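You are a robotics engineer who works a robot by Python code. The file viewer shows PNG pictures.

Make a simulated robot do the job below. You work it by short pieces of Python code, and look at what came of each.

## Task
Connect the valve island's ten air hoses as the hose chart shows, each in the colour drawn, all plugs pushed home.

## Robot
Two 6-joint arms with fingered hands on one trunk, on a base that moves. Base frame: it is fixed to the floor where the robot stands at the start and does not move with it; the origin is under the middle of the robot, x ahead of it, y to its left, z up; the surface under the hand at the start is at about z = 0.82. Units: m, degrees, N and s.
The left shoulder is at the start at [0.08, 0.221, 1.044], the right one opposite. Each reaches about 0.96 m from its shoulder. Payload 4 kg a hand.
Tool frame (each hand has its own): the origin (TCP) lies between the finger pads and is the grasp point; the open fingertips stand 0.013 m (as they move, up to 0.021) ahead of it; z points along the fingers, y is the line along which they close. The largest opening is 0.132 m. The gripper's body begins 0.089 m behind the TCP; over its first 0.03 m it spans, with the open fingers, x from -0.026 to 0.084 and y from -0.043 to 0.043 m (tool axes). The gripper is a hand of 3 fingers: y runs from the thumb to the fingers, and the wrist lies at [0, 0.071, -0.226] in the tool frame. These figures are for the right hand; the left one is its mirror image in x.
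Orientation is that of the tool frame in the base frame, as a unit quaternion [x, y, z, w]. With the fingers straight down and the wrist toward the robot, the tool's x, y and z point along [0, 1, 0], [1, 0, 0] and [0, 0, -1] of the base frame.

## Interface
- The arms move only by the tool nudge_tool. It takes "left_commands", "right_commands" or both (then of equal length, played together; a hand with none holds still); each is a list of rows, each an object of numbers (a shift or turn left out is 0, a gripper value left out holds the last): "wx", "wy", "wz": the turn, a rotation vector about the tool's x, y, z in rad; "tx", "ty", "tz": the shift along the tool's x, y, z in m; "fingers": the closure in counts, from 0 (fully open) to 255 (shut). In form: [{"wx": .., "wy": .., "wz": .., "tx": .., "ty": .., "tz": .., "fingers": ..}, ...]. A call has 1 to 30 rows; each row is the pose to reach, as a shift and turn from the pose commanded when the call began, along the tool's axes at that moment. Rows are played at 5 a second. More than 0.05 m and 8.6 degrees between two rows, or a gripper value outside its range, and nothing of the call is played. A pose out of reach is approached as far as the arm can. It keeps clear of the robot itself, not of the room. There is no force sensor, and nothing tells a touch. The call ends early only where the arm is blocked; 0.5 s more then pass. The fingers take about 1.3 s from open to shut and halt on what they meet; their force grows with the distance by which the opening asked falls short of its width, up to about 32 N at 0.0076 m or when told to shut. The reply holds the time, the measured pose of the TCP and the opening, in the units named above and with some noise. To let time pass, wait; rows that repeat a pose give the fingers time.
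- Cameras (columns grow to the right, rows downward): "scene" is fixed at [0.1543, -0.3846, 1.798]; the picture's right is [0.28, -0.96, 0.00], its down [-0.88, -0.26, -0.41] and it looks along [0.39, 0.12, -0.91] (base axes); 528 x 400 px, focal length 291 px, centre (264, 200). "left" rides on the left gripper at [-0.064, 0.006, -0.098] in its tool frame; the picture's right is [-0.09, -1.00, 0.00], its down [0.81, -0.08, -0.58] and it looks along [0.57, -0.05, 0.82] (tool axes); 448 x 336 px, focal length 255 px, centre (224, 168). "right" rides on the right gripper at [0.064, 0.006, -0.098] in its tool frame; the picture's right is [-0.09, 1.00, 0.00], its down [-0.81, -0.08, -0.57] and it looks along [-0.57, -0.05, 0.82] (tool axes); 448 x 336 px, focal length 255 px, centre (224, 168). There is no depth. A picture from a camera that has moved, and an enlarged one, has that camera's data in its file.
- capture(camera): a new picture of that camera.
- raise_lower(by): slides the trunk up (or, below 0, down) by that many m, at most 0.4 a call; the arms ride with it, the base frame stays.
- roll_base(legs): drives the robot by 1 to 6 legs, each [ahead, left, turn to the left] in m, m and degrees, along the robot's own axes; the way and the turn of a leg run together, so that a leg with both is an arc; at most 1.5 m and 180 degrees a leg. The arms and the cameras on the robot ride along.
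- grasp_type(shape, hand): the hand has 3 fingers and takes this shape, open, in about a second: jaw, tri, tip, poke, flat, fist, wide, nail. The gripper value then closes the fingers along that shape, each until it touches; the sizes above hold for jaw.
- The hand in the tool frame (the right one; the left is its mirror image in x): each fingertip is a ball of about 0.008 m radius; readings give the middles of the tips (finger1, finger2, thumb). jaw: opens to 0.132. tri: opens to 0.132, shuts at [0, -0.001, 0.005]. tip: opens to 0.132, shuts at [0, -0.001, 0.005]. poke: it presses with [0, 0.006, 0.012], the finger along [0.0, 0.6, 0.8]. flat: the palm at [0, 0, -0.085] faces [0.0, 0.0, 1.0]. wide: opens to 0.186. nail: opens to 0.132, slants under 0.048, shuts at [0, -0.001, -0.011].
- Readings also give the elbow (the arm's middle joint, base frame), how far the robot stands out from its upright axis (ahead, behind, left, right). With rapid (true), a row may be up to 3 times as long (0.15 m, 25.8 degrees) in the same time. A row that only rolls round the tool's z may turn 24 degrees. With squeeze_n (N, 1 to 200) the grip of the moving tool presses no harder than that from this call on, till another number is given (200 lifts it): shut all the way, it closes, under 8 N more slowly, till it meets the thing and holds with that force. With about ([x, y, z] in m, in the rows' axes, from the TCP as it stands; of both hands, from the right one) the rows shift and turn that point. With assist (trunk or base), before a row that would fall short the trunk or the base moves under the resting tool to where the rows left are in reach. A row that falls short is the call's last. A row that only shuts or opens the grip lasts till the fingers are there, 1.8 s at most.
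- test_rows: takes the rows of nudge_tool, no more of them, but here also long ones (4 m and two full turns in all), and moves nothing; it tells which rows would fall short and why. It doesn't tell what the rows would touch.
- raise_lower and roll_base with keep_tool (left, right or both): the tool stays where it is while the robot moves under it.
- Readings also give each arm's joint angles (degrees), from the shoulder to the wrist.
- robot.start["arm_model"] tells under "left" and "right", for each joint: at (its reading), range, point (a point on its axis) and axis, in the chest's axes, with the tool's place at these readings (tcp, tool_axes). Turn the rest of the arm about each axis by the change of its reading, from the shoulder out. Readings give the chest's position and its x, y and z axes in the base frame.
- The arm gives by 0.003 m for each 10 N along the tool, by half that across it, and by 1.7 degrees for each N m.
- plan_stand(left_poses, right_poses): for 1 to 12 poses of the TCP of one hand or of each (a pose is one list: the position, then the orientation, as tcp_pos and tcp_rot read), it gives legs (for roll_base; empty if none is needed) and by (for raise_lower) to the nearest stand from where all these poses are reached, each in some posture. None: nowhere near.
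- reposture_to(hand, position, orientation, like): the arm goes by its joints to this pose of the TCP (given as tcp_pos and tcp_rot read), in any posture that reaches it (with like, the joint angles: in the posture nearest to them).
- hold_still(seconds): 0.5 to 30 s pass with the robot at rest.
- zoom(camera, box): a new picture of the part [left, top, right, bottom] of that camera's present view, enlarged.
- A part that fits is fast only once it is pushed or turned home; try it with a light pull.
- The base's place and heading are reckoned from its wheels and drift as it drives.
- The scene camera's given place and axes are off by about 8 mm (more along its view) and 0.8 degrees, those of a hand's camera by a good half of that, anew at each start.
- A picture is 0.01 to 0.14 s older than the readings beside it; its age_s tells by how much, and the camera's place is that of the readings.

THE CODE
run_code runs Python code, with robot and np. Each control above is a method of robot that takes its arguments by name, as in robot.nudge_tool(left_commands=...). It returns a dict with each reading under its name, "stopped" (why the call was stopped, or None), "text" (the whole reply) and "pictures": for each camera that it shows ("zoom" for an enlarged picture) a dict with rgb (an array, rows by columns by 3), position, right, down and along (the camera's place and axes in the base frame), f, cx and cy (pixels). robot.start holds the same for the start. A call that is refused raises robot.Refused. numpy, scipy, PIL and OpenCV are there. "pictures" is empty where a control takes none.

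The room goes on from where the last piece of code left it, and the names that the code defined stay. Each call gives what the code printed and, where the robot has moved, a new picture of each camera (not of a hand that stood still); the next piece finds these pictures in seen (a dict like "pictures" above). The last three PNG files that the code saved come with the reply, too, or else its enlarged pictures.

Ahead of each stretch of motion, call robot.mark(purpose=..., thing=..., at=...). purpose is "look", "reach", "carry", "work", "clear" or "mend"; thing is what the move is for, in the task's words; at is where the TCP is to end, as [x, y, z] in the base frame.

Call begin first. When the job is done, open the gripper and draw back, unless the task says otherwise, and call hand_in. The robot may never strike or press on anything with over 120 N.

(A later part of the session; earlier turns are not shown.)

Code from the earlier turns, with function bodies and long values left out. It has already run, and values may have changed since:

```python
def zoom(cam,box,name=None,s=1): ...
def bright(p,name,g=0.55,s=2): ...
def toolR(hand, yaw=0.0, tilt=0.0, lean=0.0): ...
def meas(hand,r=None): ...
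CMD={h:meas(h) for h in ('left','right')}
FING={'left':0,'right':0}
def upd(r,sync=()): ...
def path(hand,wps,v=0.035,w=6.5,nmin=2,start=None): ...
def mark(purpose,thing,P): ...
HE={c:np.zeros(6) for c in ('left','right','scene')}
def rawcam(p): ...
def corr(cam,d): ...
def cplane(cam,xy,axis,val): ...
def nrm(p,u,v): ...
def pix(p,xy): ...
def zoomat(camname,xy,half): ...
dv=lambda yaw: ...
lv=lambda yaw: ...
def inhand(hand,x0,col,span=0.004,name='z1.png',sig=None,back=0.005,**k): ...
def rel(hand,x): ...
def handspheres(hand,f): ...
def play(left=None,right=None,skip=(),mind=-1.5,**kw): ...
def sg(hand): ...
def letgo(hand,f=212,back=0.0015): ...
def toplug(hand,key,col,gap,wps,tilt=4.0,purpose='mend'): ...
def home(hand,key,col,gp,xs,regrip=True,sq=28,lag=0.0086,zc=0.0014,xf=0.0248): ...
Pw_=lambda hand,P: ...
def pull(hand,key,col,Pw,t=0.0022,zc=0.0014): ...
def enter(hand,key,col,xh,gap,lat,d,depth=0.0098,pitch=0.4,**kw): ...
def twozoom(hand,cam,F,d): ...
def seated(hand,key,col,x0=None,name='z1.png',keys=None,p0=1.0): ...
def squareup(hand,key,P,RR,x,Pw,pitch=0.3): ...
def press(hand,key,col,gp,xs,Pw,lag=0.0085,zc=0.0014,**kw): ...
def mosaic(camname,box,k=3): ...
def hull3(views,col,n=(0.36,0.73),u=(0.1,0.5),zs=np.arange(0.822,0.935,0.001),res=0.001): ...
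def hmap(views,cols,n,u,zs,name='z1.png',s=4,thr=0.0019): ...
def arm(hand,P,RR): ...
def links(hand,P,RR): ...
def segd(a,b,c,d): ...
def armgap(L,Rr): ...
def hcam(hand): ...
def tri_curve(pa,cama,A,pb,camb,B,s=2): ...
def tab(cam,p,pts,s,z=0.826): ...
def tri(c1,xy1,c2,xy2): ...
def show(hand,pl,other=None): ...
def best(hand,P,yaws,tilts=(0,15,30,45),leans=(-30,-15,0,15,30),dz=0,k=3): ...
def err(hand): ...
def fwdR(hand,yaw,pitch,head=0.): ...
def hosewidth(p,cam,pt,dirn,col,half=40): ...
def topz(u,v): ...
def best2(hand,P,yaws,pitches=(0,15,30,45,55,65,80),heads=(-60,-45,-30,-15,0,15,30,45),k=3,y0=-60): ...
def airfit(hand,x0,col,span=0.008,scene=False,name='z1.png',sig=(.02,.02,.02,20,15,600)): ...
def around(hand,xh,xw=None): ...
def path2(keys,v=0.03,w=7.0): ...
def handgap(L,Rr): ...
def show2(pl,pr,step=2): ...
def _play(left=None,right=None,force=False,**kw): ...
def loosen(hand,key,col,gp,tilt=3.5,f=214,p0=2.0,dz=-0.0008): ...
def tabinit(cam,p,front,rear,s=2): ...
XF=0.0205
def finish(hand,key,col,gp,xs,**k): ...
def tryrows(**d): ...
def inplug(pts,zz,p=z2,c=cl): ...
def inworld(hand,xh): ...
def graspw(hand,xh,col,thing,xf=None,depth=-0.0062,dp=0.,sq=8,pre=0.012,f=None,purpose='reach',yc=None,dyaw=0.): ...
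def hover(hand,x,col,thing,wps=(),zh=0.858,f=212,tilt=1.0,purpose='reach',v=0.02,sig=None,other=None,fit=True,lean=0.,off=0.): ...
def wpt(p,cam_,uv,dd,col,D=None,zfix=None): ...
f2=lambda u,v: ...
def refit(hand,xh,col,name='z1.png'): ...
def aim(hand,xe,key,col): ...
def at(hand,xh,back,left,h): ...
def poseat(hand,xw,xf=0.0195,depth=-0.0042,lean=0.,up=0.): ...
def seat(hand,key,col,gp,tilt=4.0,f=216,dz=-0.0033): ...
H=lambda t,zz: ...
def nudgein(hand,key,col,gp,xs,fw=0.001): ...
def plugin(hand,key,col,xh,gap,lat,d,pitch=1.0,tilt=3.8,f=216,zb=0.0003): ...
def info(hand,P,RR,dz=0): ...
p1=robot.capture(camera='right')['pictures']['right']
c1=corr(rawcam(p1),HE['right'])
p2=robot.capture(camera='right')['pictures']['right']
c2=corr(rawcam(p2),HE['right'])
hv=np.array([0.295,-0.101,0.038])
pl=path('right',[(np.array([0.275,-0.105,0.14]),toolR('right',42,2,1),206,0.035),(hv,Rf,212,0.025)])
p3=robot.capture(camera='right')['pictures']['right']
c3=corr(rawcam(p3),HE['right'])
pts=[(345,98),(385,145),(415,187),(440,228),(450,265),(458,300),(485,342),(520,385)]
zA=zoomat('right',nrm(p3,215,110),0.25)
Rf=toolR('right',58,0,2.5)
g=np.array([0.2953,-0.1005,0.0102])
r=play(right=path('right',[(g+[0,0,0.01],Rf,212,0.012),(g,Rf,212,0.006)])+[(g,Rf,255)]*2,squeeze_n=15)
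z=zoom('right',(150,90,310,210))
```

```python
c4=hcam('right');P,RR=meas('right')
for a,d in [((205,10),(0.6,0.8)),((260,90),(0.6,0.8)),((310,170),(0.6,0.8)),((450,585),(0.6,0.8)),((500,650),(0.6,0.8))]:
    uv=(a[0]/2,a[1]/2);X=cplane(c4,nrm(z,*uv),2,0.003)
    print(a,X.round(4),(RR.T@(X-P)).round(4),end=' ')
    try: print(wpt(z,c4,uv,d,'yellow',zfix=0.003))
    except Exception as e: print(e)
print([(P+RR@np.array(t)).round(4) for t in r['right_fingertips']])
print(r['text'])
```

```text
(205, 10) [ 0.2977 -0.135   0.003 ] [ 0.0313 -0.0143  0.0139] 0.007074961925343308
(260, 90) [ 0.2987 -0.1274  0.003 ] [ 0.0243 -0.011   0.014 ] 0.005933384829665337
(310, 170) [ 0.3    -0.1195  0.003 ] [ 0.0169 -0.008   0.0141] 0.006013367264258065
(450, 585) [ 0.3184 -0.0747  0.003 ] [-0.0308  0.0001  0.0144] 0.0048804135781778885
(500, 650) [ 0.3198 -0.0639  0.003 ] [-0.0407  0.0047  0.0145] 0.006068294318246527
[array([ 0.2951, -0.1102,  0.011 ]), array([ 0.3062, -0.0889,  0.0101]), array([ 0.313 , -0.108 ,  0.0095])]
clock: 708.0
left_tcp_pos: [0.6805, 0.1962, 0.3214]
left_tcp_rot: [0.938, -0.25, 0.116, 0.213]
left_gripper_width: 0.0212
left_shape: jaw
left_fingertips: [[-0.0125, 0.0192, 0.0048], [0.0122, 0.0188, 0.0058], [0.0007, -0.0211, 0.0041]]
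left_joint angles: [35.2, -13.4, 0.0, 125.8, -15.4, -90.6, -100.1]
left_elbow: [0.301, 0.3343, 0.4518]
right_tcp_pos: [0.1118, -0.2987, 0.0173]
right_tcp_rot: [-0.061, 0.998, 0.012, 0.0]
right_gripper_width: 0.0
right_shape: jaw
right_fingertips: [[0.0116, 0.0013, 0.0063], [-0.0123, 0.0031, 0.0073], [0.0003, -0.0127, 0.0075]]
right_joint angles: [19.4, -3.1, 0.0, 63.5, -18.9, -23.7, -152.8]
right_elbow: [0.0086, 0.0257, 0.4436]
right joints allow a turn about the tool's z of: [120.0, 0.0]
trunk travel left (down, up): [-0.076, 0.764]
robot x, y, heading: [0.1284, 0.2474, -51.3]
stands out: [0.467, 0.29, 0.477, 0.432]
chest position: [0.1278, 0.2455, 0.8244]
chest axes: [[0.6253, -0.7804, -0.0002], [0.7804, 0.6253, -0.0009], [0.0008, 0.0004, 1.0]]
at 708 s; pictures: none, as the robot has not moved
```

```python
a=cplane(c3,nrm(p3,627/2,612/2),2,0.0065);b=cplane(c3,nrm(p3,611/2,580/2),2,0.0065);print(a,b,np.degrees(np.arctan2(*(a-b)[[1,0]])))
a2=cplane(c3,nrm(p3,577/2,628/2),2,0.0065);b2=cplane(c3,nrm(p3,563/2,597/2),2,0.0065);print(a2,b2)
tab(c1,p1,[(595,121),(613,132),(583,143),(600,154)],2,0.0065)
# shelf front: lower edge seen in p2, plane n=0.343
for a_ in [(245,624),(660,650),(245,668)]: print(a_,cplane(c2,nrm(p2,a_[0]/2,a_[1]/2),0,0.343).round(3))
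for y in (65,72):
  for l in (0,-6,-12):
    print(y,l,info('right',np.array([0.348,0.096,0.012]),toolR('right',y,1,l)))
print()
for P,y,t in [((0.33,0.08,0.06),66,15),((0.31,0.06,0.12),58,30),((0.29,0.04,0.2),45,45),((0.29,0.04,0.2),30,45),((0.28,0.0,0.28),30,55),((0.28,-0.05,0.28),10,55),((0.28,-0.1,0.28),-10,55),((0.28,-0.15,0.2),-20,55),((0.28,-0.25,0.25),-30,60)]:
    print(P,y,t,[info('right',np.array(P),toolR('right',y,t,l))[:2] for l in (0,15,-15)])
```

```text
[0.3533 0.1218 0.0065] [0.3439 0.0868 0.0065] 74.94635517021383
[0.3817 0.1179 0.0065] [0.3697 0.0839 0.0065]
(595, 121) [0.347 0.092 0.006]
(613, 132) [0.353 0.118 0.006]
(583, 143) [0.373 0.09  0.006]
(600, 154) [0.381 0.115 0.006]
(245, 624) [ 0.343 -0.145  0.281]
(660, 650) [ 0.343 -0.026  0.28 ]
(245, 668) [ 0.343 -0.143  0.291]
65 0 (52, [-16.0, 3.0, 54.0, -47.0, -34.0, -104.0], 'elbow', [0.02, 0.05, 0.45], 'wrist', [0.28, 0.12, 0.24])
65 -6 (52, [-19.0, 2.0, 54.0, -60.0, -34.0, -91.0], 'elbow', [0.01, 0.05, 0.45], 'wrist', [0.26, 0.13, 0.23])
65 -12 (51, [-22.0, 1.0, 53.0, -73.0, -36.0, -77.0], 'elbow', [0.01, 0.05, 0.45], 'wrist', [0.24, 0.14, 0.22])
72 0 (53, [-15.0, 3.0, 55.0, -43.0, -29.0, -114.0], 'elbow', [0.02, 0.05, 0.45], 'wrist', [0.28, 0.11, 0.24])
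72 -6 (54, [-17.0, 0.0, 56.0, -58.0, -28.0, -98.0], 'elbow', [0.01, 0.04, 0.45], 'wrist', [0.26, 0.12, 0.23])
72 -12 (53, [-20.0, -1.0, 55.0, -75.0, -29.0, -81.0], 'elbow', [-0.0, 0.04, 0.45], 'wrist', [0.24, 0.13, 0.22])

(0.33, 0.08, 0.06) 66 15 [(40, [-5.0, -9.0, 76.0, -18.0, -26.0, -132.0]), (23, [-0.0, -2.0, 70.0, 1.0, -40.0, -149.0]), (53, [-12.0, -13.0, 74.0, -72.0, -19.0, -80.0])]
(0.31, 0.06, 0.12) 58 30 [(18, [7.0, -19.0, 91.0, 12.0, -24.0, -154.0]), (16, [12.0, -13.0, 88.0, 18.0, -42.0, -156.0]), (43, [1.0, -23.0, 89.0, -44.0, -6.0, -100.0])]
(0.29, 0.04, 0.2) 45 45 [(12, [19.0, -30.0, 105.0, 32.0, -23.0, -160.0]), (19, [24.0, -24.0, 105.0, 30.0, -42.0, -153.0]), (14, [11.0, -33.0, 103.0, 68.0, -2.0, 158.0])]
(0.29, 0.04, 0.2) 30 45 [(34, [4.0, -32.0, 107.0, -37.0, -22.0, -80.0]), (37, [16.0, -29.0, 107.0, 6.0, -32.0, -117.0]), (33, [-10.0, -33.0, 103.0, -83.0, -32.0, -38.0])]
(0.28, 0.0, 0.28) 30 55 [(20, [28.0, -37.0, 118.0, 34.0, -20.0, -152.0]), (28, [35.0, -33.0, 118.0, 34.0, -39.0, -144.0]), (26, [19.0, -40.0, 115.0, -57.0, -0.0, -67.0])]
(0.28, -0.05, 0.28) 10 55 [(28, [20.0, -38.0, 118.0, -40.0, -21.0, -70.0]), (28, [32.0, -35.0, 119.0, 6.0, -30.0, -108.0]), (27, [7.0, -39.0, 114.0, -85.0, -31.0, -32.0])]
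(0.28, -0.1, 0.28) -10 55 [(30, [12.0, -35.0, 117.0, -61.0, -45.0, -39.0]), (28, [25.0, -35.0, 119.0, -32.0, -37.0, -61.0]), (32, [-0.0, -34.0, 112.0, -79.0, -58.0, -31.0])]
(0.28, -0.15, 0.2) -20 55 [(39, [18.0, -27.0, 99.0, -71.0, -45.0, -24.0]), (38, [29.0, -28.0, 102.0, -47.0, -33.0, -41.0]), (41, [7.0, -25.0, 93.0, -85.0, -59.0, -18.0])]
(0.28, -0.25, 0.25) -30 60 [(43, [34.0, -23.0, 102.0, -68.0, -40.0, -31.0]), (43, [42.0, -23.0, 104.0, -41.0, -34.0, -48.0]), (44, [27.0, -22.0, 97.0, -87.0, -49.0, -22.0])]
at 708 s; pictures: none, as the robot has not moved
```

```python
print(meas('right')[0],CMD['right'][0],FING)
xA=np.array([0.3528,0.119,0.0065,75.,0,0])
P0,R0=CMD['right']
hvA=np.r_[(xA[:3]-XF*dv(75))[:2],0.036];RhA=toolR('right',74,1,0)
wps=[(P0+[0.002,0,0.014],R0,250,0.008),(np.array([0.302,-0.085,0.042]),toolR('right',56,-2,0),225,0.015),(np.array([0.325,0.02,0.045]),toolR('right',62,-1,-1),214,0.035),(hvA,RhA,214,0.025)]
pl=path('right',wps);show('right',pl[::2]+[pl[-1]]);print(tryrows(right=pl))
```

```text
[ 0.3025 -0.1011  0.0173] [ 0.2953 -0.1005  0.0102] {'left': 212.0, 'right': 255}
[ 0.295 -0.1    0.013] [  20.   -3.   62.  -19.  -23. -153.] 19 {}
[ 0.298 -0.1    0.028] [  19.   -4.   66.  -19.  -26. -153.] 19 {}
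[ 0.305 -0.073  0.043] [  12.   -6.   71.  -30.  -30. -138.] 34 {}
[ 0.32  -0.001  0.045] [  -2.   -6.   71.  -37.  -35. -124.] 48 {}
[0.334 0.053 0.043] [ -10.   -4.   69.  -38.  -35. -121.] 51 {}
[0.345 0.092 0.038] [ -14.   -1.   65.  -37.  -33. -122.] 50 {}
[0.347 0.099 0.036] [ -15.   -0.   63.  -36.  -32. -123.] 49 {}
every row is in reach
right fingertips at the last pose, as now bent (base frame): [[0.286, -0.212, 0.031], [0.309, -0.202, 0.031], [0.301, -0.216, 0.03]]
at 708 s; pictures: scene
```

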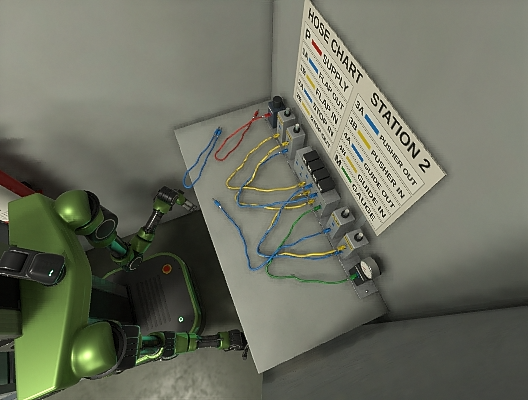

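```python
RhA=toolR('right',74,1,-5)
wps[2]=(np.array([0.325,0.02,0.045]),toolR('right',62,-1,-5),214,0.035);wps[3]=(hvA,RhA,214,0.025)
pl=path('right',wps);mark('mend','yellow hose plug on the floor',hvA)
r=play(right=pl)
p5=robot.capture(camera='right')['pictures']['right'];bright(p5,'r.png',0.8,2);c5=corr(rawcam(p5),HE['right'])
```

```text
right at [0.3475 0.1012 0.0369] err mm [0.  2.  0.9] deg [-0.12  0.07 -0.07] open 0.0214
at 711 s; pictures: scene, right, r.png
```

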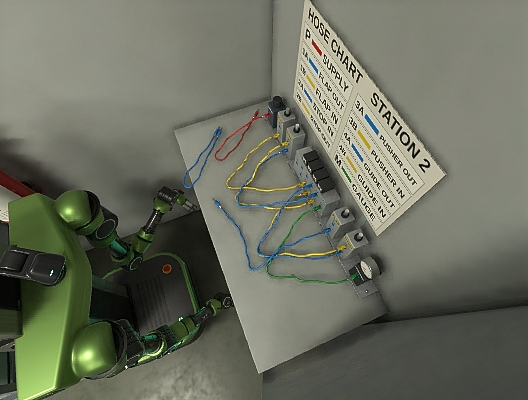

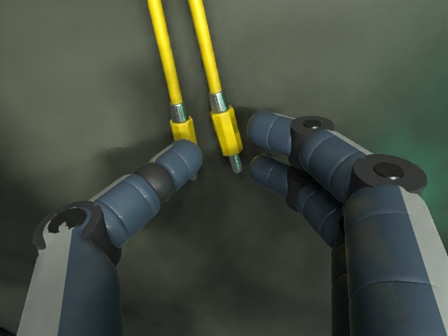

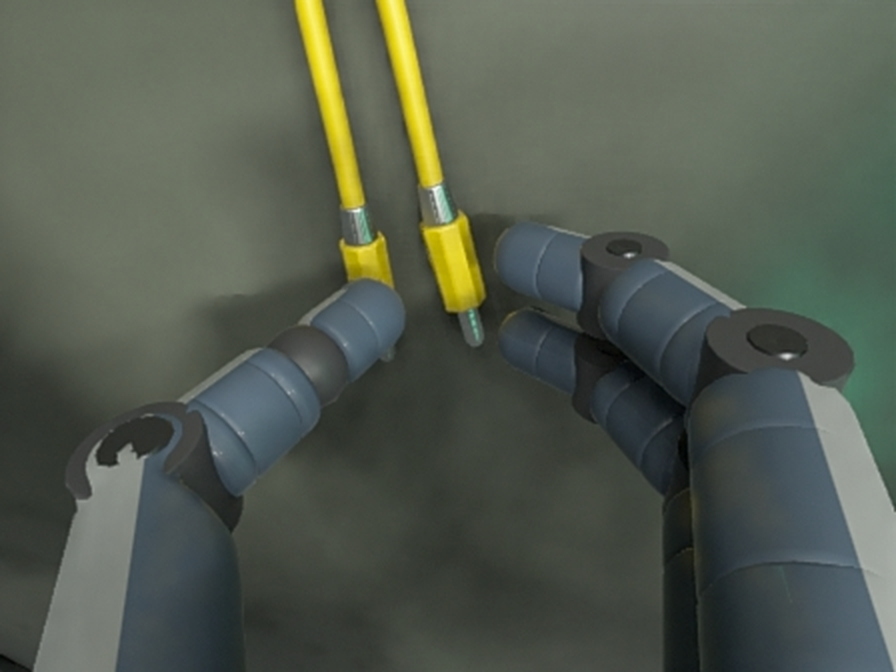

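```python
a=cplane(c5,nrm(p5,465/2,303/2),2,0.0065);b=cplane(c5,nrm(p5,443/2,222/2),2,0.0065);b2=cplane(c5,nrm(p5,362/2,242/2),2,0.0065)
x0=np.r_[a,np.degrees(np.arctan2(*(a-b)[[1,0]])),0,0];print(x0,(b2-b)@lv(x0[3]),(b2-b)@dv(x0[3]))
xh=inhand('right',rel('right',x0),'yellow',span=0.004,sig=[.02,.02,.002,20,1.5,600],back=0.008)
xw=inworld('right',xh);print(xh,xw)
```

```text
[ 0.3509  0.1129  0.0065 82.7757  0.      0.    ] -0.02348033959119397 0.0010738808927703504
plug [ 0.013   0.003  -0.0293] yaw 9.2 pitch 0.8 roll -16 n [135, 47, 20] med res 0.23 score 0.96
[  0.013    0.003   -0.0293   9.2467   0.7742 -16.4784] [  0.3508   0.1142   0.0076  83.2969   0.8223 -16.4784]
at 711 s; pictures: z1.png
```

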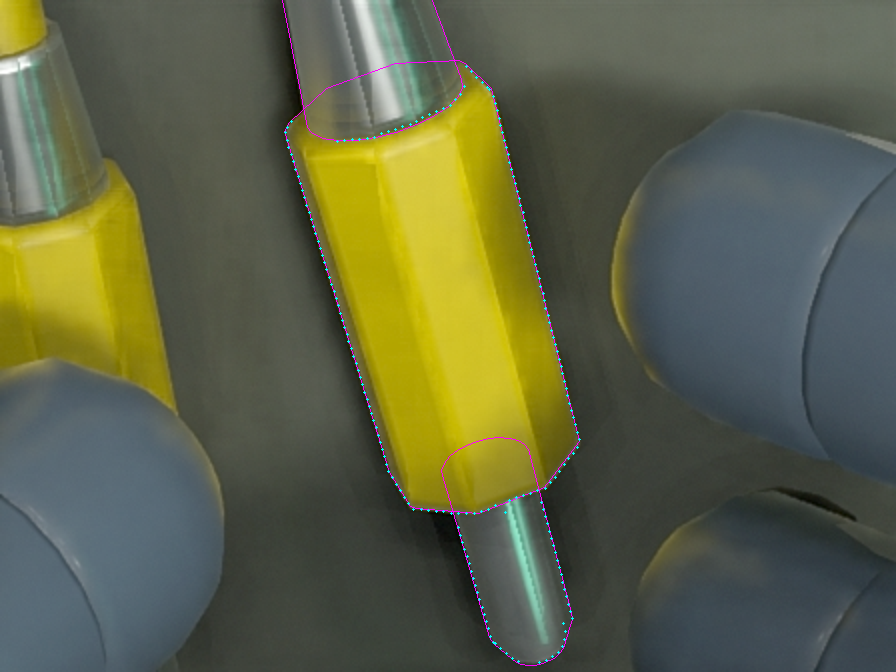

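```python
e=err('right');Rg=toolR('right',82,0.5,0);Hh=Rg@toolR('right').T
def atw(back,left,h): return xw[:3]-dv(xw[3])*back+lv(xw[3])*left+[0,0,h]-e
wps=[(atw(0.020,0.0072,0.0215),Rg,212,0.008),(atw(0.020,0.0070,0.0125),Rg,212,0.005),(atw(0.020,0.0025,0.0090),Rg,212,0.004),(atw(0.020,0.0007,0.0050),Rg,212,0.004)]
pl=path('right',wps);print(info('right',pl[-1][0],Rg),info('right',pl[2][0],Rg))
mark('mend','yellow hose plug on the floor',pl[-1][0])
r=play(right=pl);print(r['right_fingertips'])
xh=inhand('right',[0.020,-0.0007,-0.0068,1,0,xh[5]],'yellow',span=0.004,dyaw=10,sig=[.01,.01,.002,10,2,600])
```

```text
(39, [-13.0, 1.0, 57.0, -33.0, -23.0, -133.0], 'elbow', [0.01, 0.04, 0.45], 'wrist', [0.28, 0.1, 0.24]) (36, [-13.0, -1.0, 63.0, -30.0, -26.0, -136.0], 'elbow', [-0.0, 0.04, 0.45], 'wrist', [0.27, 0.1, 0.25])
right at [0.3495 0.094  0.0143] err mm [1.7 1.6 2.6] deg [ 0.02  0.1  -0.26] open 0.0223
[[0.0125, 0.0198, 0.0051], [-0.0114, 0.0196, 0.0048], [0.0002, -0.0193, 0.0039]]
plug [ 0.0192 -0.0001 -0.0068] yaw 1.2 pitch 0.3 roll -21 n [126, 42, 23] med res 0.14 score 0.92
at 713 s; pictures: scene, right, z1.png
```

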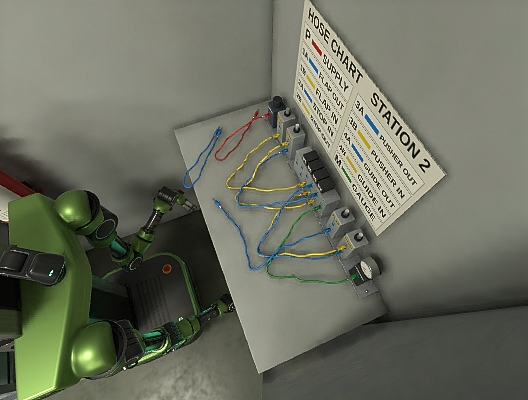

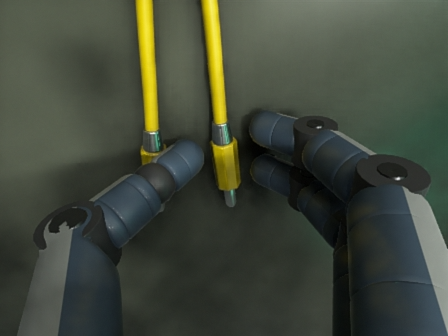

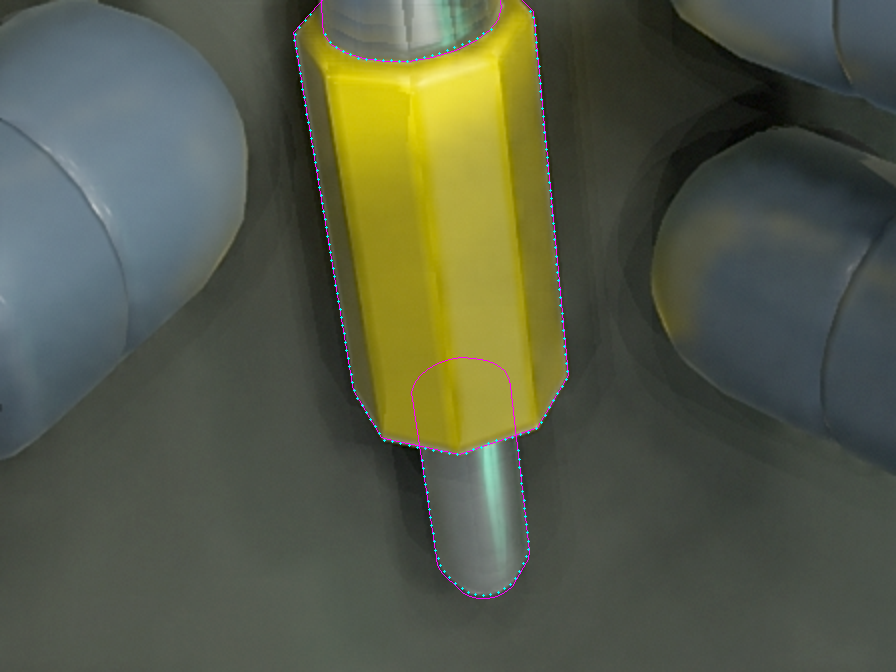

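```python
P0,R0=CMD['right']
r=play(right=[(P0,R0,255)]*2,squeeze_n=8);print(r['right_fingertips'])
xh=inhand('right',xh,'yellow',span=0.003,dyaw=8,sig=[.01,.01,.001,10,2,600])
for seq in [[((0.340,0.080,0.05),76,12,-8),((0.315,0.05,0.11),64,28,-12),((0.285,0.01,0.16),44,44,-6)],]:
    pl=path('right',[(np.array(P),toolR('right',y,t,l),255,0.018) for P,y,t,l in seq])
    for P,RR,f in pl: print(P.round(3),info('right',P,RR))
```

```text
right at [0.3502 0.0942 0.0159] err mm [2.5 1.8 4.2] deg [0.23 0.01 0.1 ] open 0.0037
[[0.012, 0.0112, 0.0054], [-0.0118, 0.0164, 0.0073], [0.0005, -0.0124, 0.0048]]
plug [ 0.0182  0.0024 -0.0072] yaw 3.2 pitch -0.4 roll 15 n [84, 41, 22] med res 0.40 score 0.82
[0.347 0.091 0.018] (38, [-12.0, -1.0, 60.0, -31.0, -22.0, -134.0], 'elbow', [0.0, 0.04, 0.45], 'wrist', [0.27, 0.09, 0.24])
[0.344 0.087 0.032] (37, [-9.0, -4.0, 66.0, -28.0, -20.0, -135.0], 'elbow', [-0.02, 0.03, 0.45], 'wrist', [0.25, 0.08, 0.25])
[0.341 0.081 0.048] (35, [-6.0, -9.0, 71.0, -23.0, -16.0, -137.0], 'elbow', [-0.05, 0.03, 0.45], 'wrist', [0.23, 0.06, 0.26])
[0.336 0.074 0.063] (29, [-4.0, -12.0, 76.0, -15.0, -14.0, -143.0], 'elbow', [-0.07, 0.03, 0.45], 'wrist', [0.22, 0.05, 0.27])
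[0.33  0.067 0.079] (20, [-0.0, -15.0, 80.0, -4.0, -12.0, -152.0], 'elbow', [-0.09, 0.03, 0.45], 'wrist', [0.2, 0.03, 0.28])
[0.323 0.06  0.093] (7, [3.0, -17.0, 84.0, 11.0, -11.0, -165.0], 'elbow', [-0.11, 0.04, 0.45], 'wrist', [0.19, 0.02, 0.28])
[0.316 0.052 0.107] (-6, [7.0, -20.0, 87.0, 31.0, -11.0, 178.0], 'elbow', [-0.12, 0.04, 0.46], 'wrist', [0.17, 0.01, 0.29])
[0.309 0.043 0.121] (0, [11.0, -22.0, 89.0, 41.0, -12.0, 172.0], 'elbow', [-0.14, 0.05, 0.46], 'wrist', [0.16, -0.0, 0.3])
[0.302 0.033 0.134] (3, [15.0, -24.0, 92.0, 48.0, -13.0, 169.0], 'elbow', [-0.15, 0.06, 0.47], 'wrist', [0.14, -0.01, 0.3])
[0.295 0.023 0.146] (6, [19.0, -26.0, 94.0, 55.0, -14.0, 166.0], 'elbow', [-0.16, 0.08, 0.47], 'wrist', [0.13, -0.02, 0.31])
[0.288 0.014 0.155] (8, [23.0, -27.0, 96.0, 59.0, -16.0, 164.0], 'elbow', [-0.16, 0.09, 0.47], 'wrist', [0.12, -0.03, 0.31])
[0.285 0.01  0.16 ] (9, [25.0, -28.0, 96.0, 61.0, -17.0, 163.0], 'elbow', [-0.16, 0.09, 0.48], 'wrist', [0.11, -0.04, 0.31])
at 714 s; pictures: scene, right, z1.png
```

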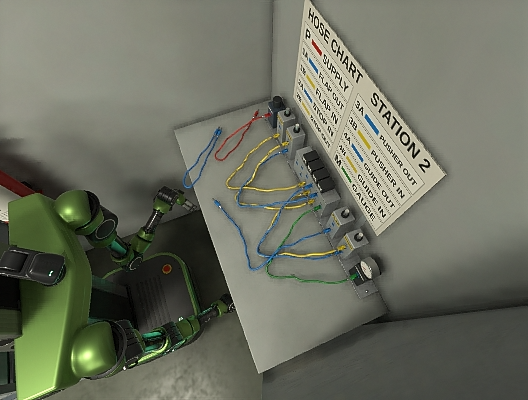

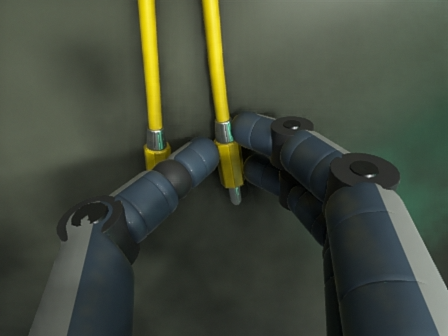

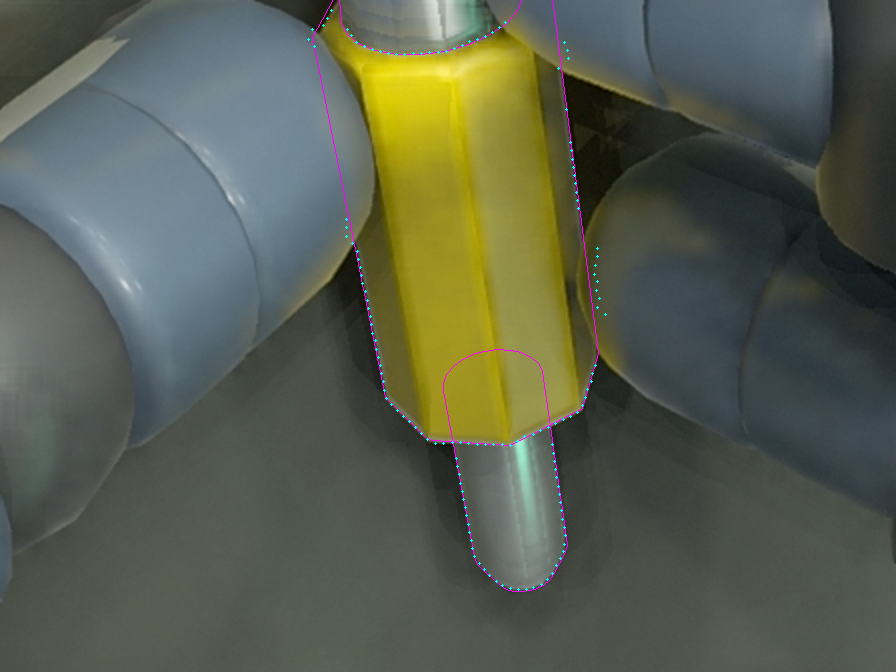

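```python
P0,R0=CMD['right']
pl=path('right',[(P0+[0,0,0.009],R0,255,0.005),(np.array([0.344,0.087,0.036]),toolR('right',77,7,-5),255,0.01)])
mark('mend','yellow hose from the floor',pl[-1][0])
r=play(right=pl);print(r['right_fingertips'])
xh=refit('right',np.r_[0.0185,0.0005,-0.007,2,-1,xh[5]],'yellow')
```

```text
right at [0.3454 0.0883 0.0368] err mm [1.4 1.3 0.8] deg [ 0.02  0.09 -0.1 ] open 0.0058
[[0.0123, 0.0111, 0.0047], [-0.0113, 0.0138, 0.0063], [0.0001, -0.0108, 0.0043]]
plug [ 0.0188  0.0001 -0.0066] yaw -2.9 pitch 2.7 roll 8 n [86, 43, 16] med res 0.48 score None
at 716 s; pictures: scene, right, z1.png
```

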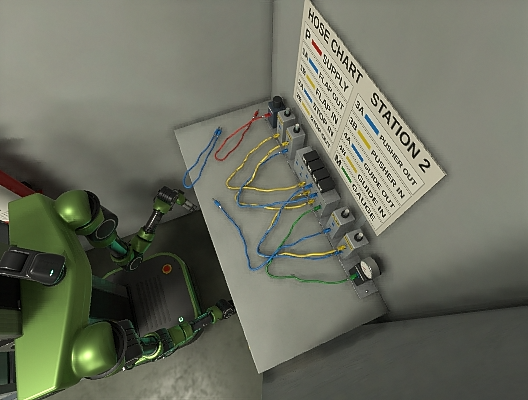

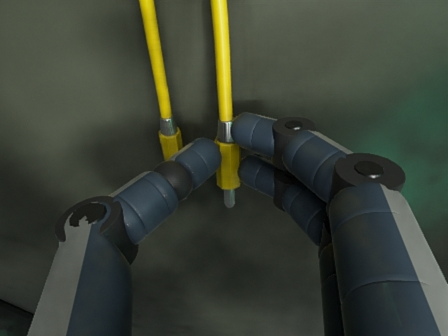

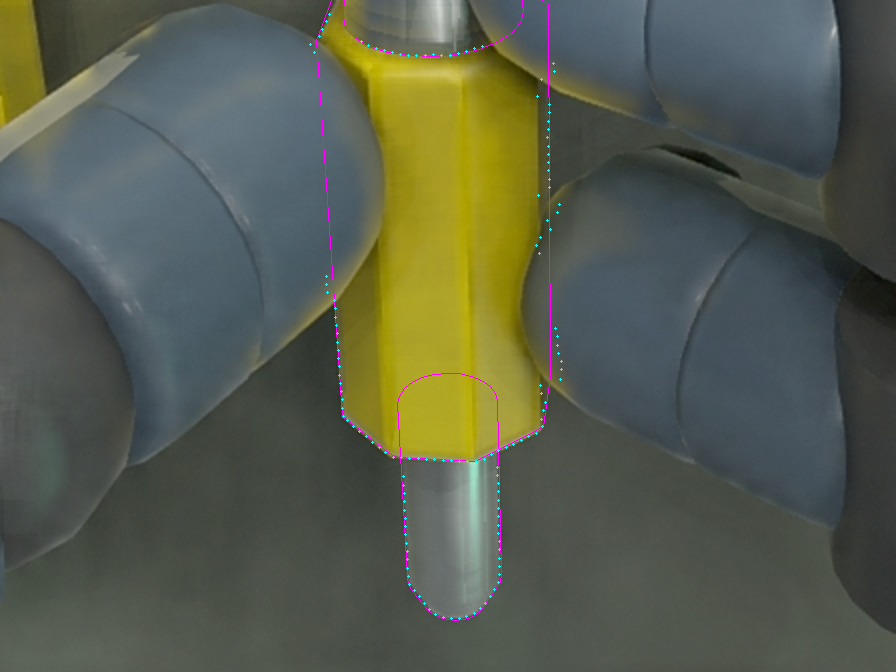

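```python
Rd=toolR('right',80,0,0)
pl=path('right',[(np.array([0.328,0.089,0.030]),toolR('right',80,3,-2),255,0.012),(np.array([0.321,0.090,0.0145]),Rd,255,0.006)])
mark('mend','yellow hose plug on the floor',pl[-1][0])
r=play(right=pl);print(r['right_fingertips'])
pl=path('right',[(np.array([0.321,0.090,0.0165]),Rd,218,0.006),(np.array([0.316,0.088,0.045]),Rd,190,0.015)])
r=play(right=pl)
r=robot.grasp_type(shape='nail',hand='right');upd(r);FING['right']=0
print(r['right_fingertips'],r['right_gripper_width'],r['right_shape'],err('right'))
p6=robot.capture(camera='right')['pictures']['right'];bright(p6,'r.png',0.8,2);c6=corr(rawcam(p6),HE['right'])
```

```text
right at [0.3228 0.0913 0.0151] err mm [1.8 1.3 0.6] deg [-0.15 -0.06  0.18] open 0.0059
[[0.0123, 0.0111, 0.0047], [-0.0113, 0.0138, 0.0063], [0.0001, -0.0108, 0.0043]]
right at [0.3181 0.0896 0.0436] err mm [ 2.1  1.6 -1.4] deg [-0.05 -0.1   0.18] open 0.0337
[[0.0118, 0.0719, 0.0045], [-0.0124, 0.0728, 0.0052], [0.0001, -0.074, 0.0046]] 0.1308 nail [ 0.0021  0.0016 -0.0009]
at 720 s; pictures: scene, right, r.png
```

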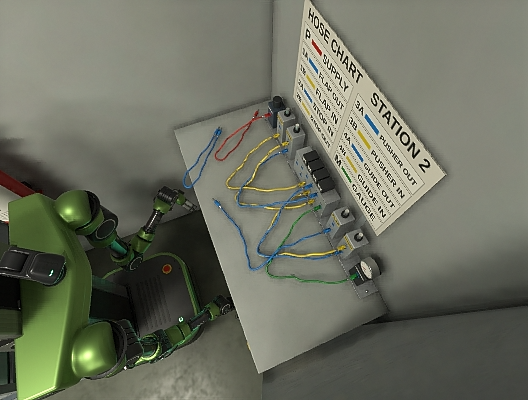

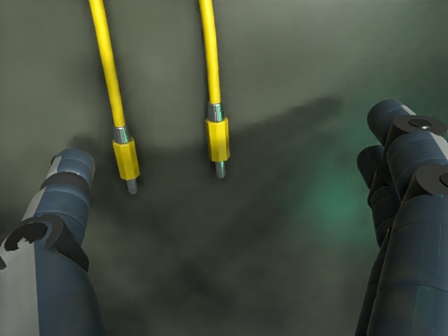

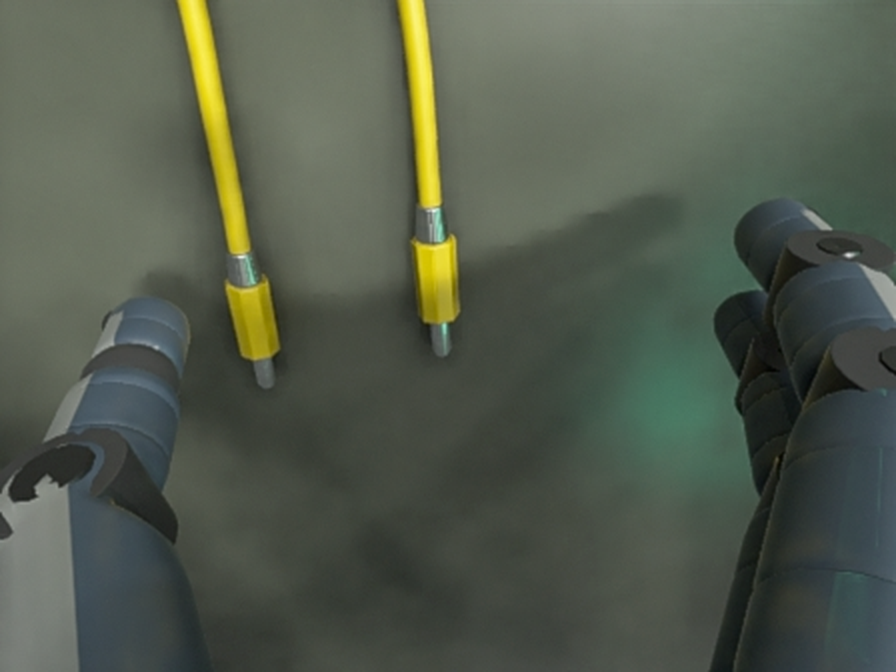

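```python
a=cplane(c6,nrm(p6,438/2,314/2),2,0.007);b=cplane(c6,nrm(p6,433/2,243/2),2,0.007)
x0=np.r_[a,np.degrees(np.arctan2(*(a-b)[[1,0]])),0,0]
xh=inhand('right',rel('right',x0),'yellow',span=0.004,sig=[.02,.02,.002,20,1.5,600],back=0.008)
xw=inworld('right',xh);print(xw)
e=np.array([0.002,0.0016,0.0]);Rg=toolR('right',xw[3]-1,0,0)
pl=path('right',[(atw(0.017,0.0005,0.026),Rg,206,0.01)])
mark('mend','yellow hose plug on the floor',atw(0.017,0.0005,0.0))
r=play(right=pl+[pl[-1]]);print(r['right_fingertips'])
p6=robot.capture(camera='right')['pictures']['right'];bright(p6,'r.png',0.8,2);c6=corr(rawcam(p6),HE['right'])
z=zoom('right',(150,90,330,225));bright(z,'z2.png',0.8,2)
```

```text
plug [ 0.0218 -0.0055 -0.0369] yaw -1.9 pitch 0.6 roll 22 n [132, 48, 24] med res 0.17 score 0.95
[ 0.3273  0.1102  0.0072 78.3207  0.5957 22.3648]
right at [0.3214 0.0934 0.0331] err mm [ 0.   1.4 -0.1] deg [-0.16  0.2   0.28] open 0.0268
[[0.0127, 0.0204, -0.0108], [-0.0123, 0.0218, -0.0106], [-0.0006, -0.0226, -0.0118]]
at 722 s; pictures: scene, right, z1.png, r.png, z2.png
```

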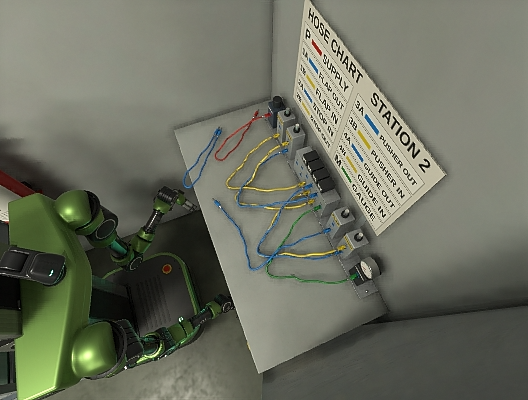

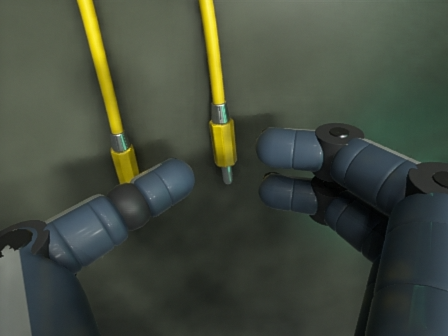

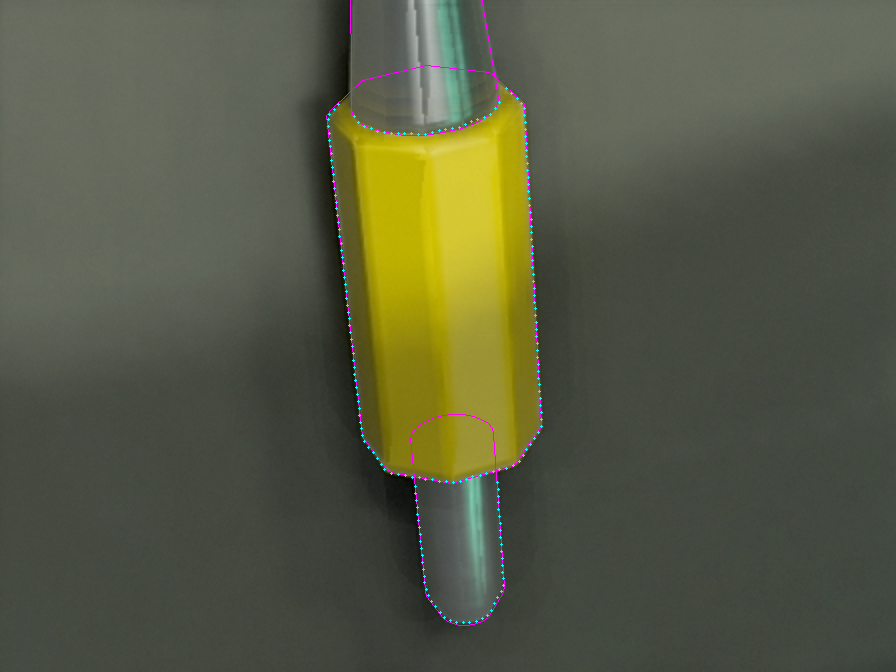

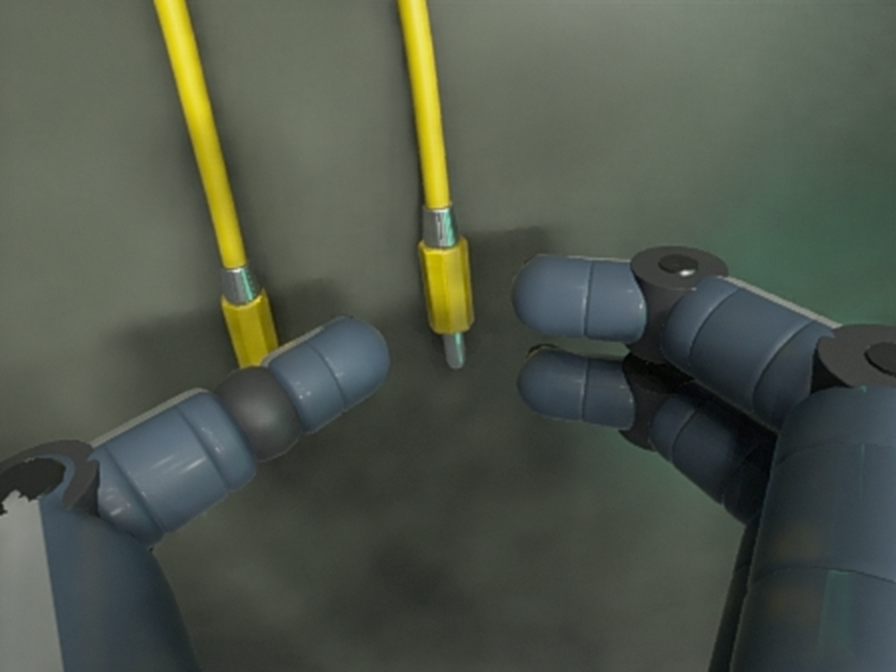

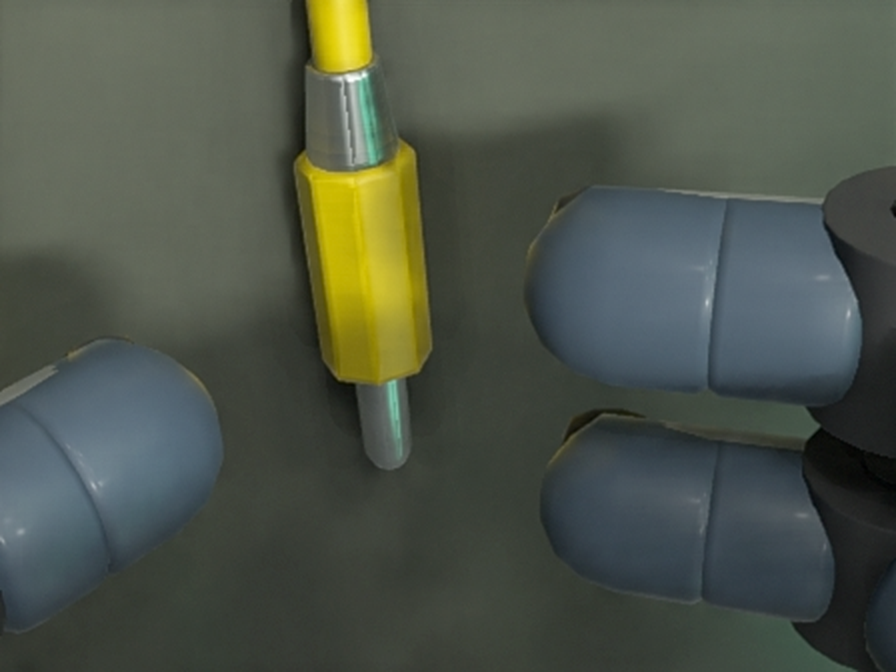

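```python
e=err('right');Rg=toolR('right',xw[3]-1,0,1.0)
pl=path('right',[(atw(0.018,0.0005,0.003),Rg,211,0.01),(atw(0.018,0.0005,-0.0103),Rg,211,0.005)])
r=play(right=pl);print(r['right_fingertips'])
xn=inhand('right',[0.018,-0.0005,0.0095,1,0,xh[5]],'yellow',span=0.004,dyaw=8,sig=[.01,.01,.002,10,2,600])
```

```text
right at [ 0.3254  0.0919 -0.0012] err mm [2.3 0.6 1.9] deg [ 0.03 -0.2   0.17] open 0.023
[[0.0117, 0.0184, -0.0103], [-0.0122, 0.0194, -0.0117], [0.0002, -0.0189, -0.0117]]
plug [0.0175 0.0022 0.0093] yaw 0.7 pitch 0.8 roll 20 n [117, 38, 20] med res 0.15 score 0.88
at 724 s; pictures: scene, right, z1.png
```

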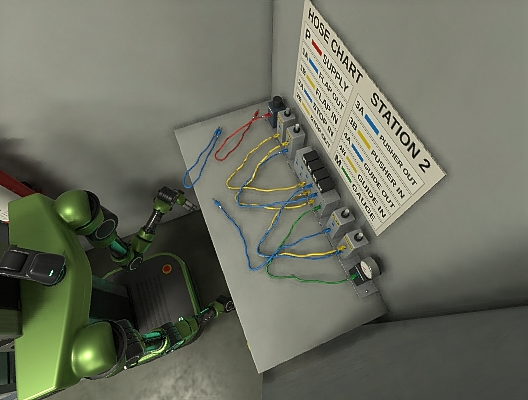

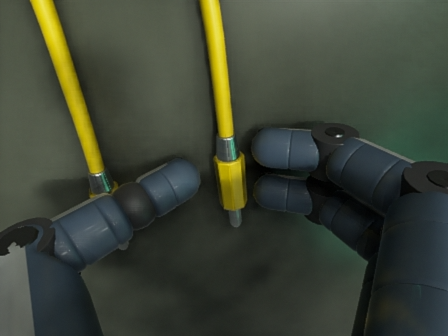

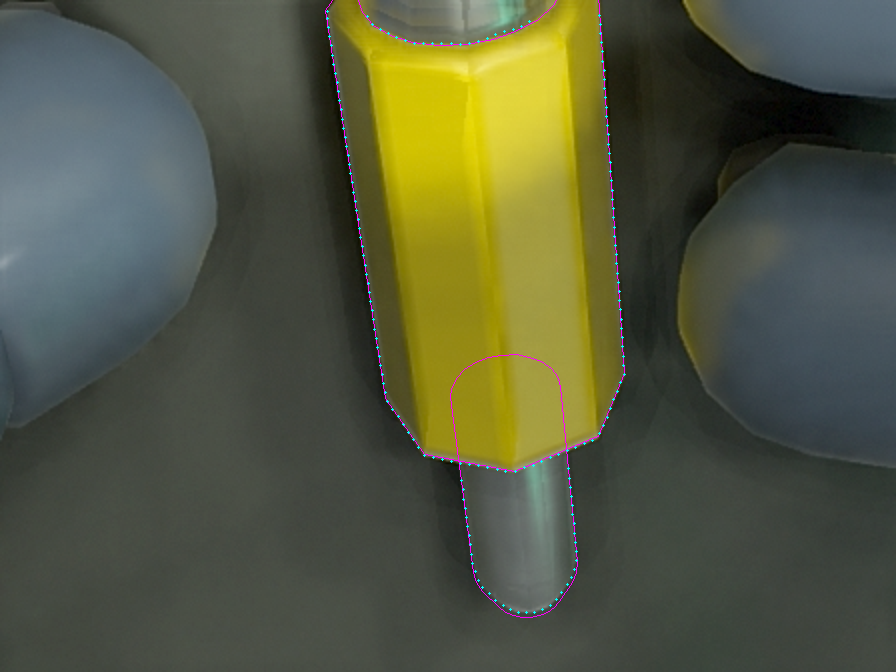

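```python
P0,R0=CMD['right']
r=play(right=[(P0,R0,255)]*2,squeeze_n=5);print(r['right_fingertips'])
xn=inhand('right',xn,'yellow',span=0.004,dyaw=8,sig=[.01,.01,.002,10,2,600],name='z2.png')
mark('mend','yellow hose from the floor',P0+[0,0,0.03])
r=play(right=[(P0+[0,0,0.008*k],R0,255) for k in (0.5,1.3,2.3,3.2,3.6)]);print(r['right_fingertips'])
xn=refit('right',xn,'yellow')
```

```text
right at [ 0.3258  0.0929 -0.0023] err mm [2.7 1.6 0.8] deg [ 0.08 -0.1   0.17] open 0.009
[[0.0119, 0.0111, -0.0105], [-0.0121, 0.0106, -0.0116], [-0.0002, -0.0142, -0.013]]
plug [ 0.0165 -0.0019  0.0098] yaw -2.8 pitch 0.5 roll -17 n [88, 37, 22] med res 0.38 score 0.8
right at [0.3241 0.0923 0.0271] err mm [1.  1.  1.4] deg [0.08 0.16 0.17] open 0.0084
[[0.0119, 0.0111, -0.0105], [-0.0121, 0.0106, -0.0116], [-0.0002, -0.0142, -0.013]]
plug [ 0.0163 -0.0016  0.0099] yaw -2.8 pitch 1.1 roll -15 n [81, 39, 21] med res 0.41 score None
at 727 s; pictures: scene, right, z2.png, z1.png
```

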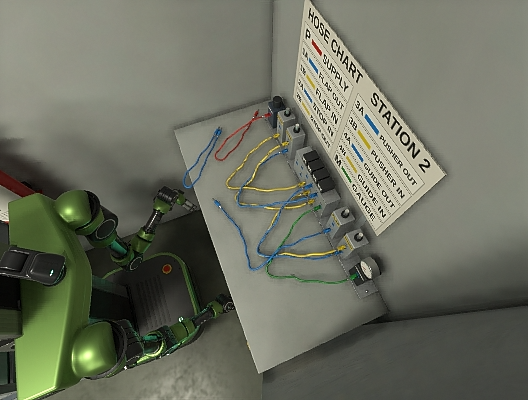

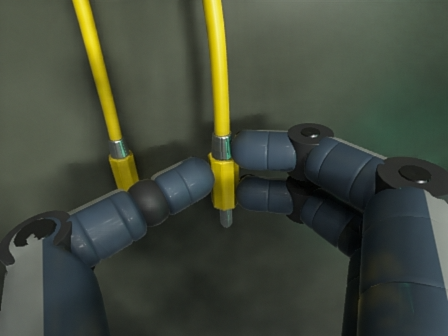

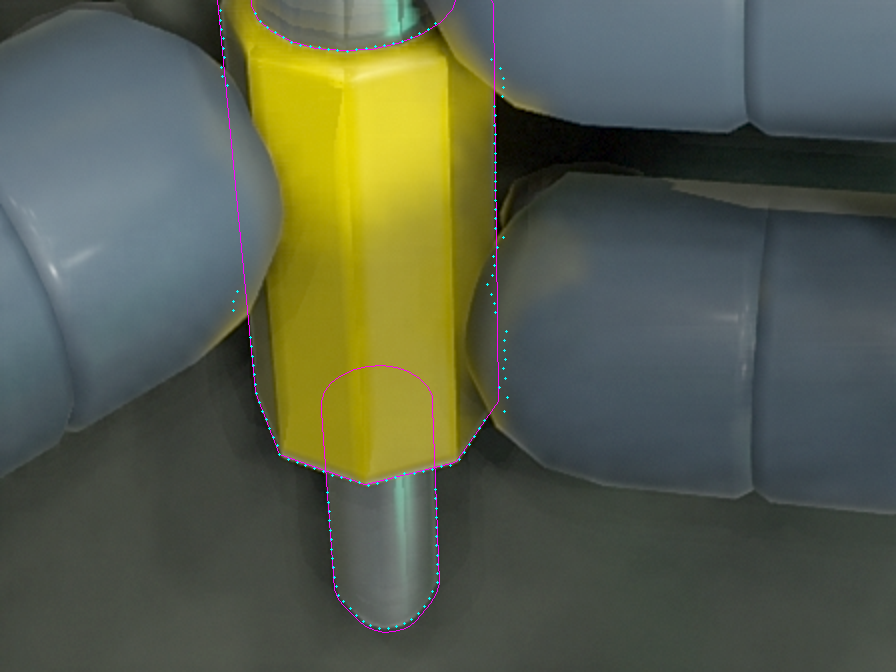

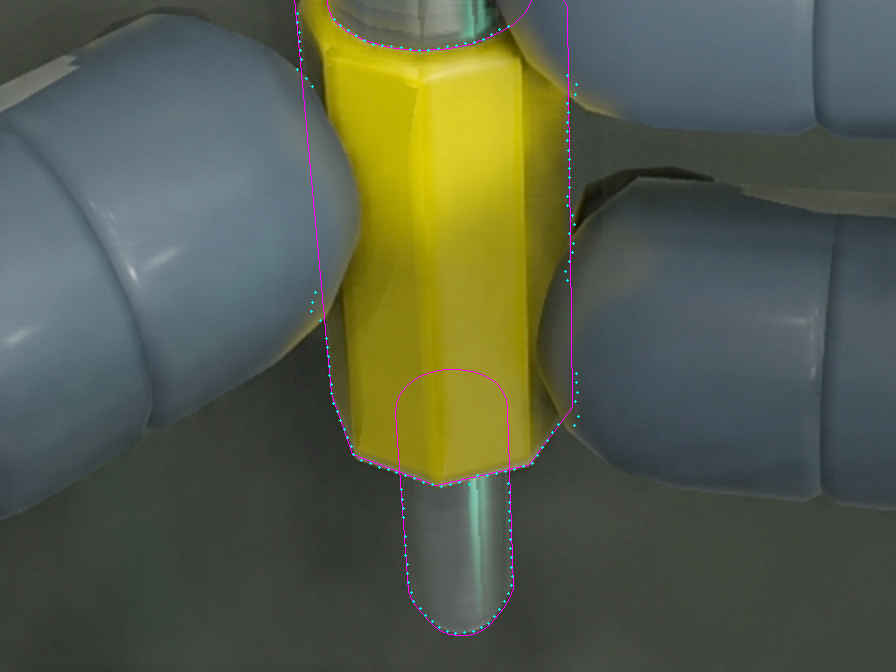

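```python
pl=path('right',[(np.array([0.310,0.075,0.06]),toolR('right',68,12,-4),255,0.012)])
print([info('right',P,RR)[:2] for P,RR,f in pl])
mark('mend','yellow hose from the floor',pl[-1][0])
r=play(right=pl,squeeze_n=14);print(r['right_fingertips'])
xn=refit('right',xn,'yellow')
```

```text
[(44, [-14.0, -5.0, 67.0, -33.0, -30.0, -128.0]), (45, [-12.0, -7.0, 71.0, -32.0, -29.0, -127.0]), (46, [-10.0, -10.0, 75.0, -31.0, -27.0, -126.0]), (47, [-8.0, -12.0, 78.0, -30.0, -25.0, -125.0]), (47, [-8.0, -13.0, 79.0, -29.0, -24.0, -125.0])]
right at [0.3113 0.0773 0.0594] err mm [ 1.3  2.3 -0.6] deg [-0.15  0.32  0.18] open 0.0073
[[0.0115, 0.01, -0.0108], [-0.0121, 0.0106, -0.0116], [0.0002, -0.012, -0.0129]]
plug [ 0.0167 -0.0018  0.0098] yaw -3.4 pitch 1.9 roll -19 n [66, 40, 19] med res 0.30 score None
at 728 s; pictures: scene, right, z1.png
```

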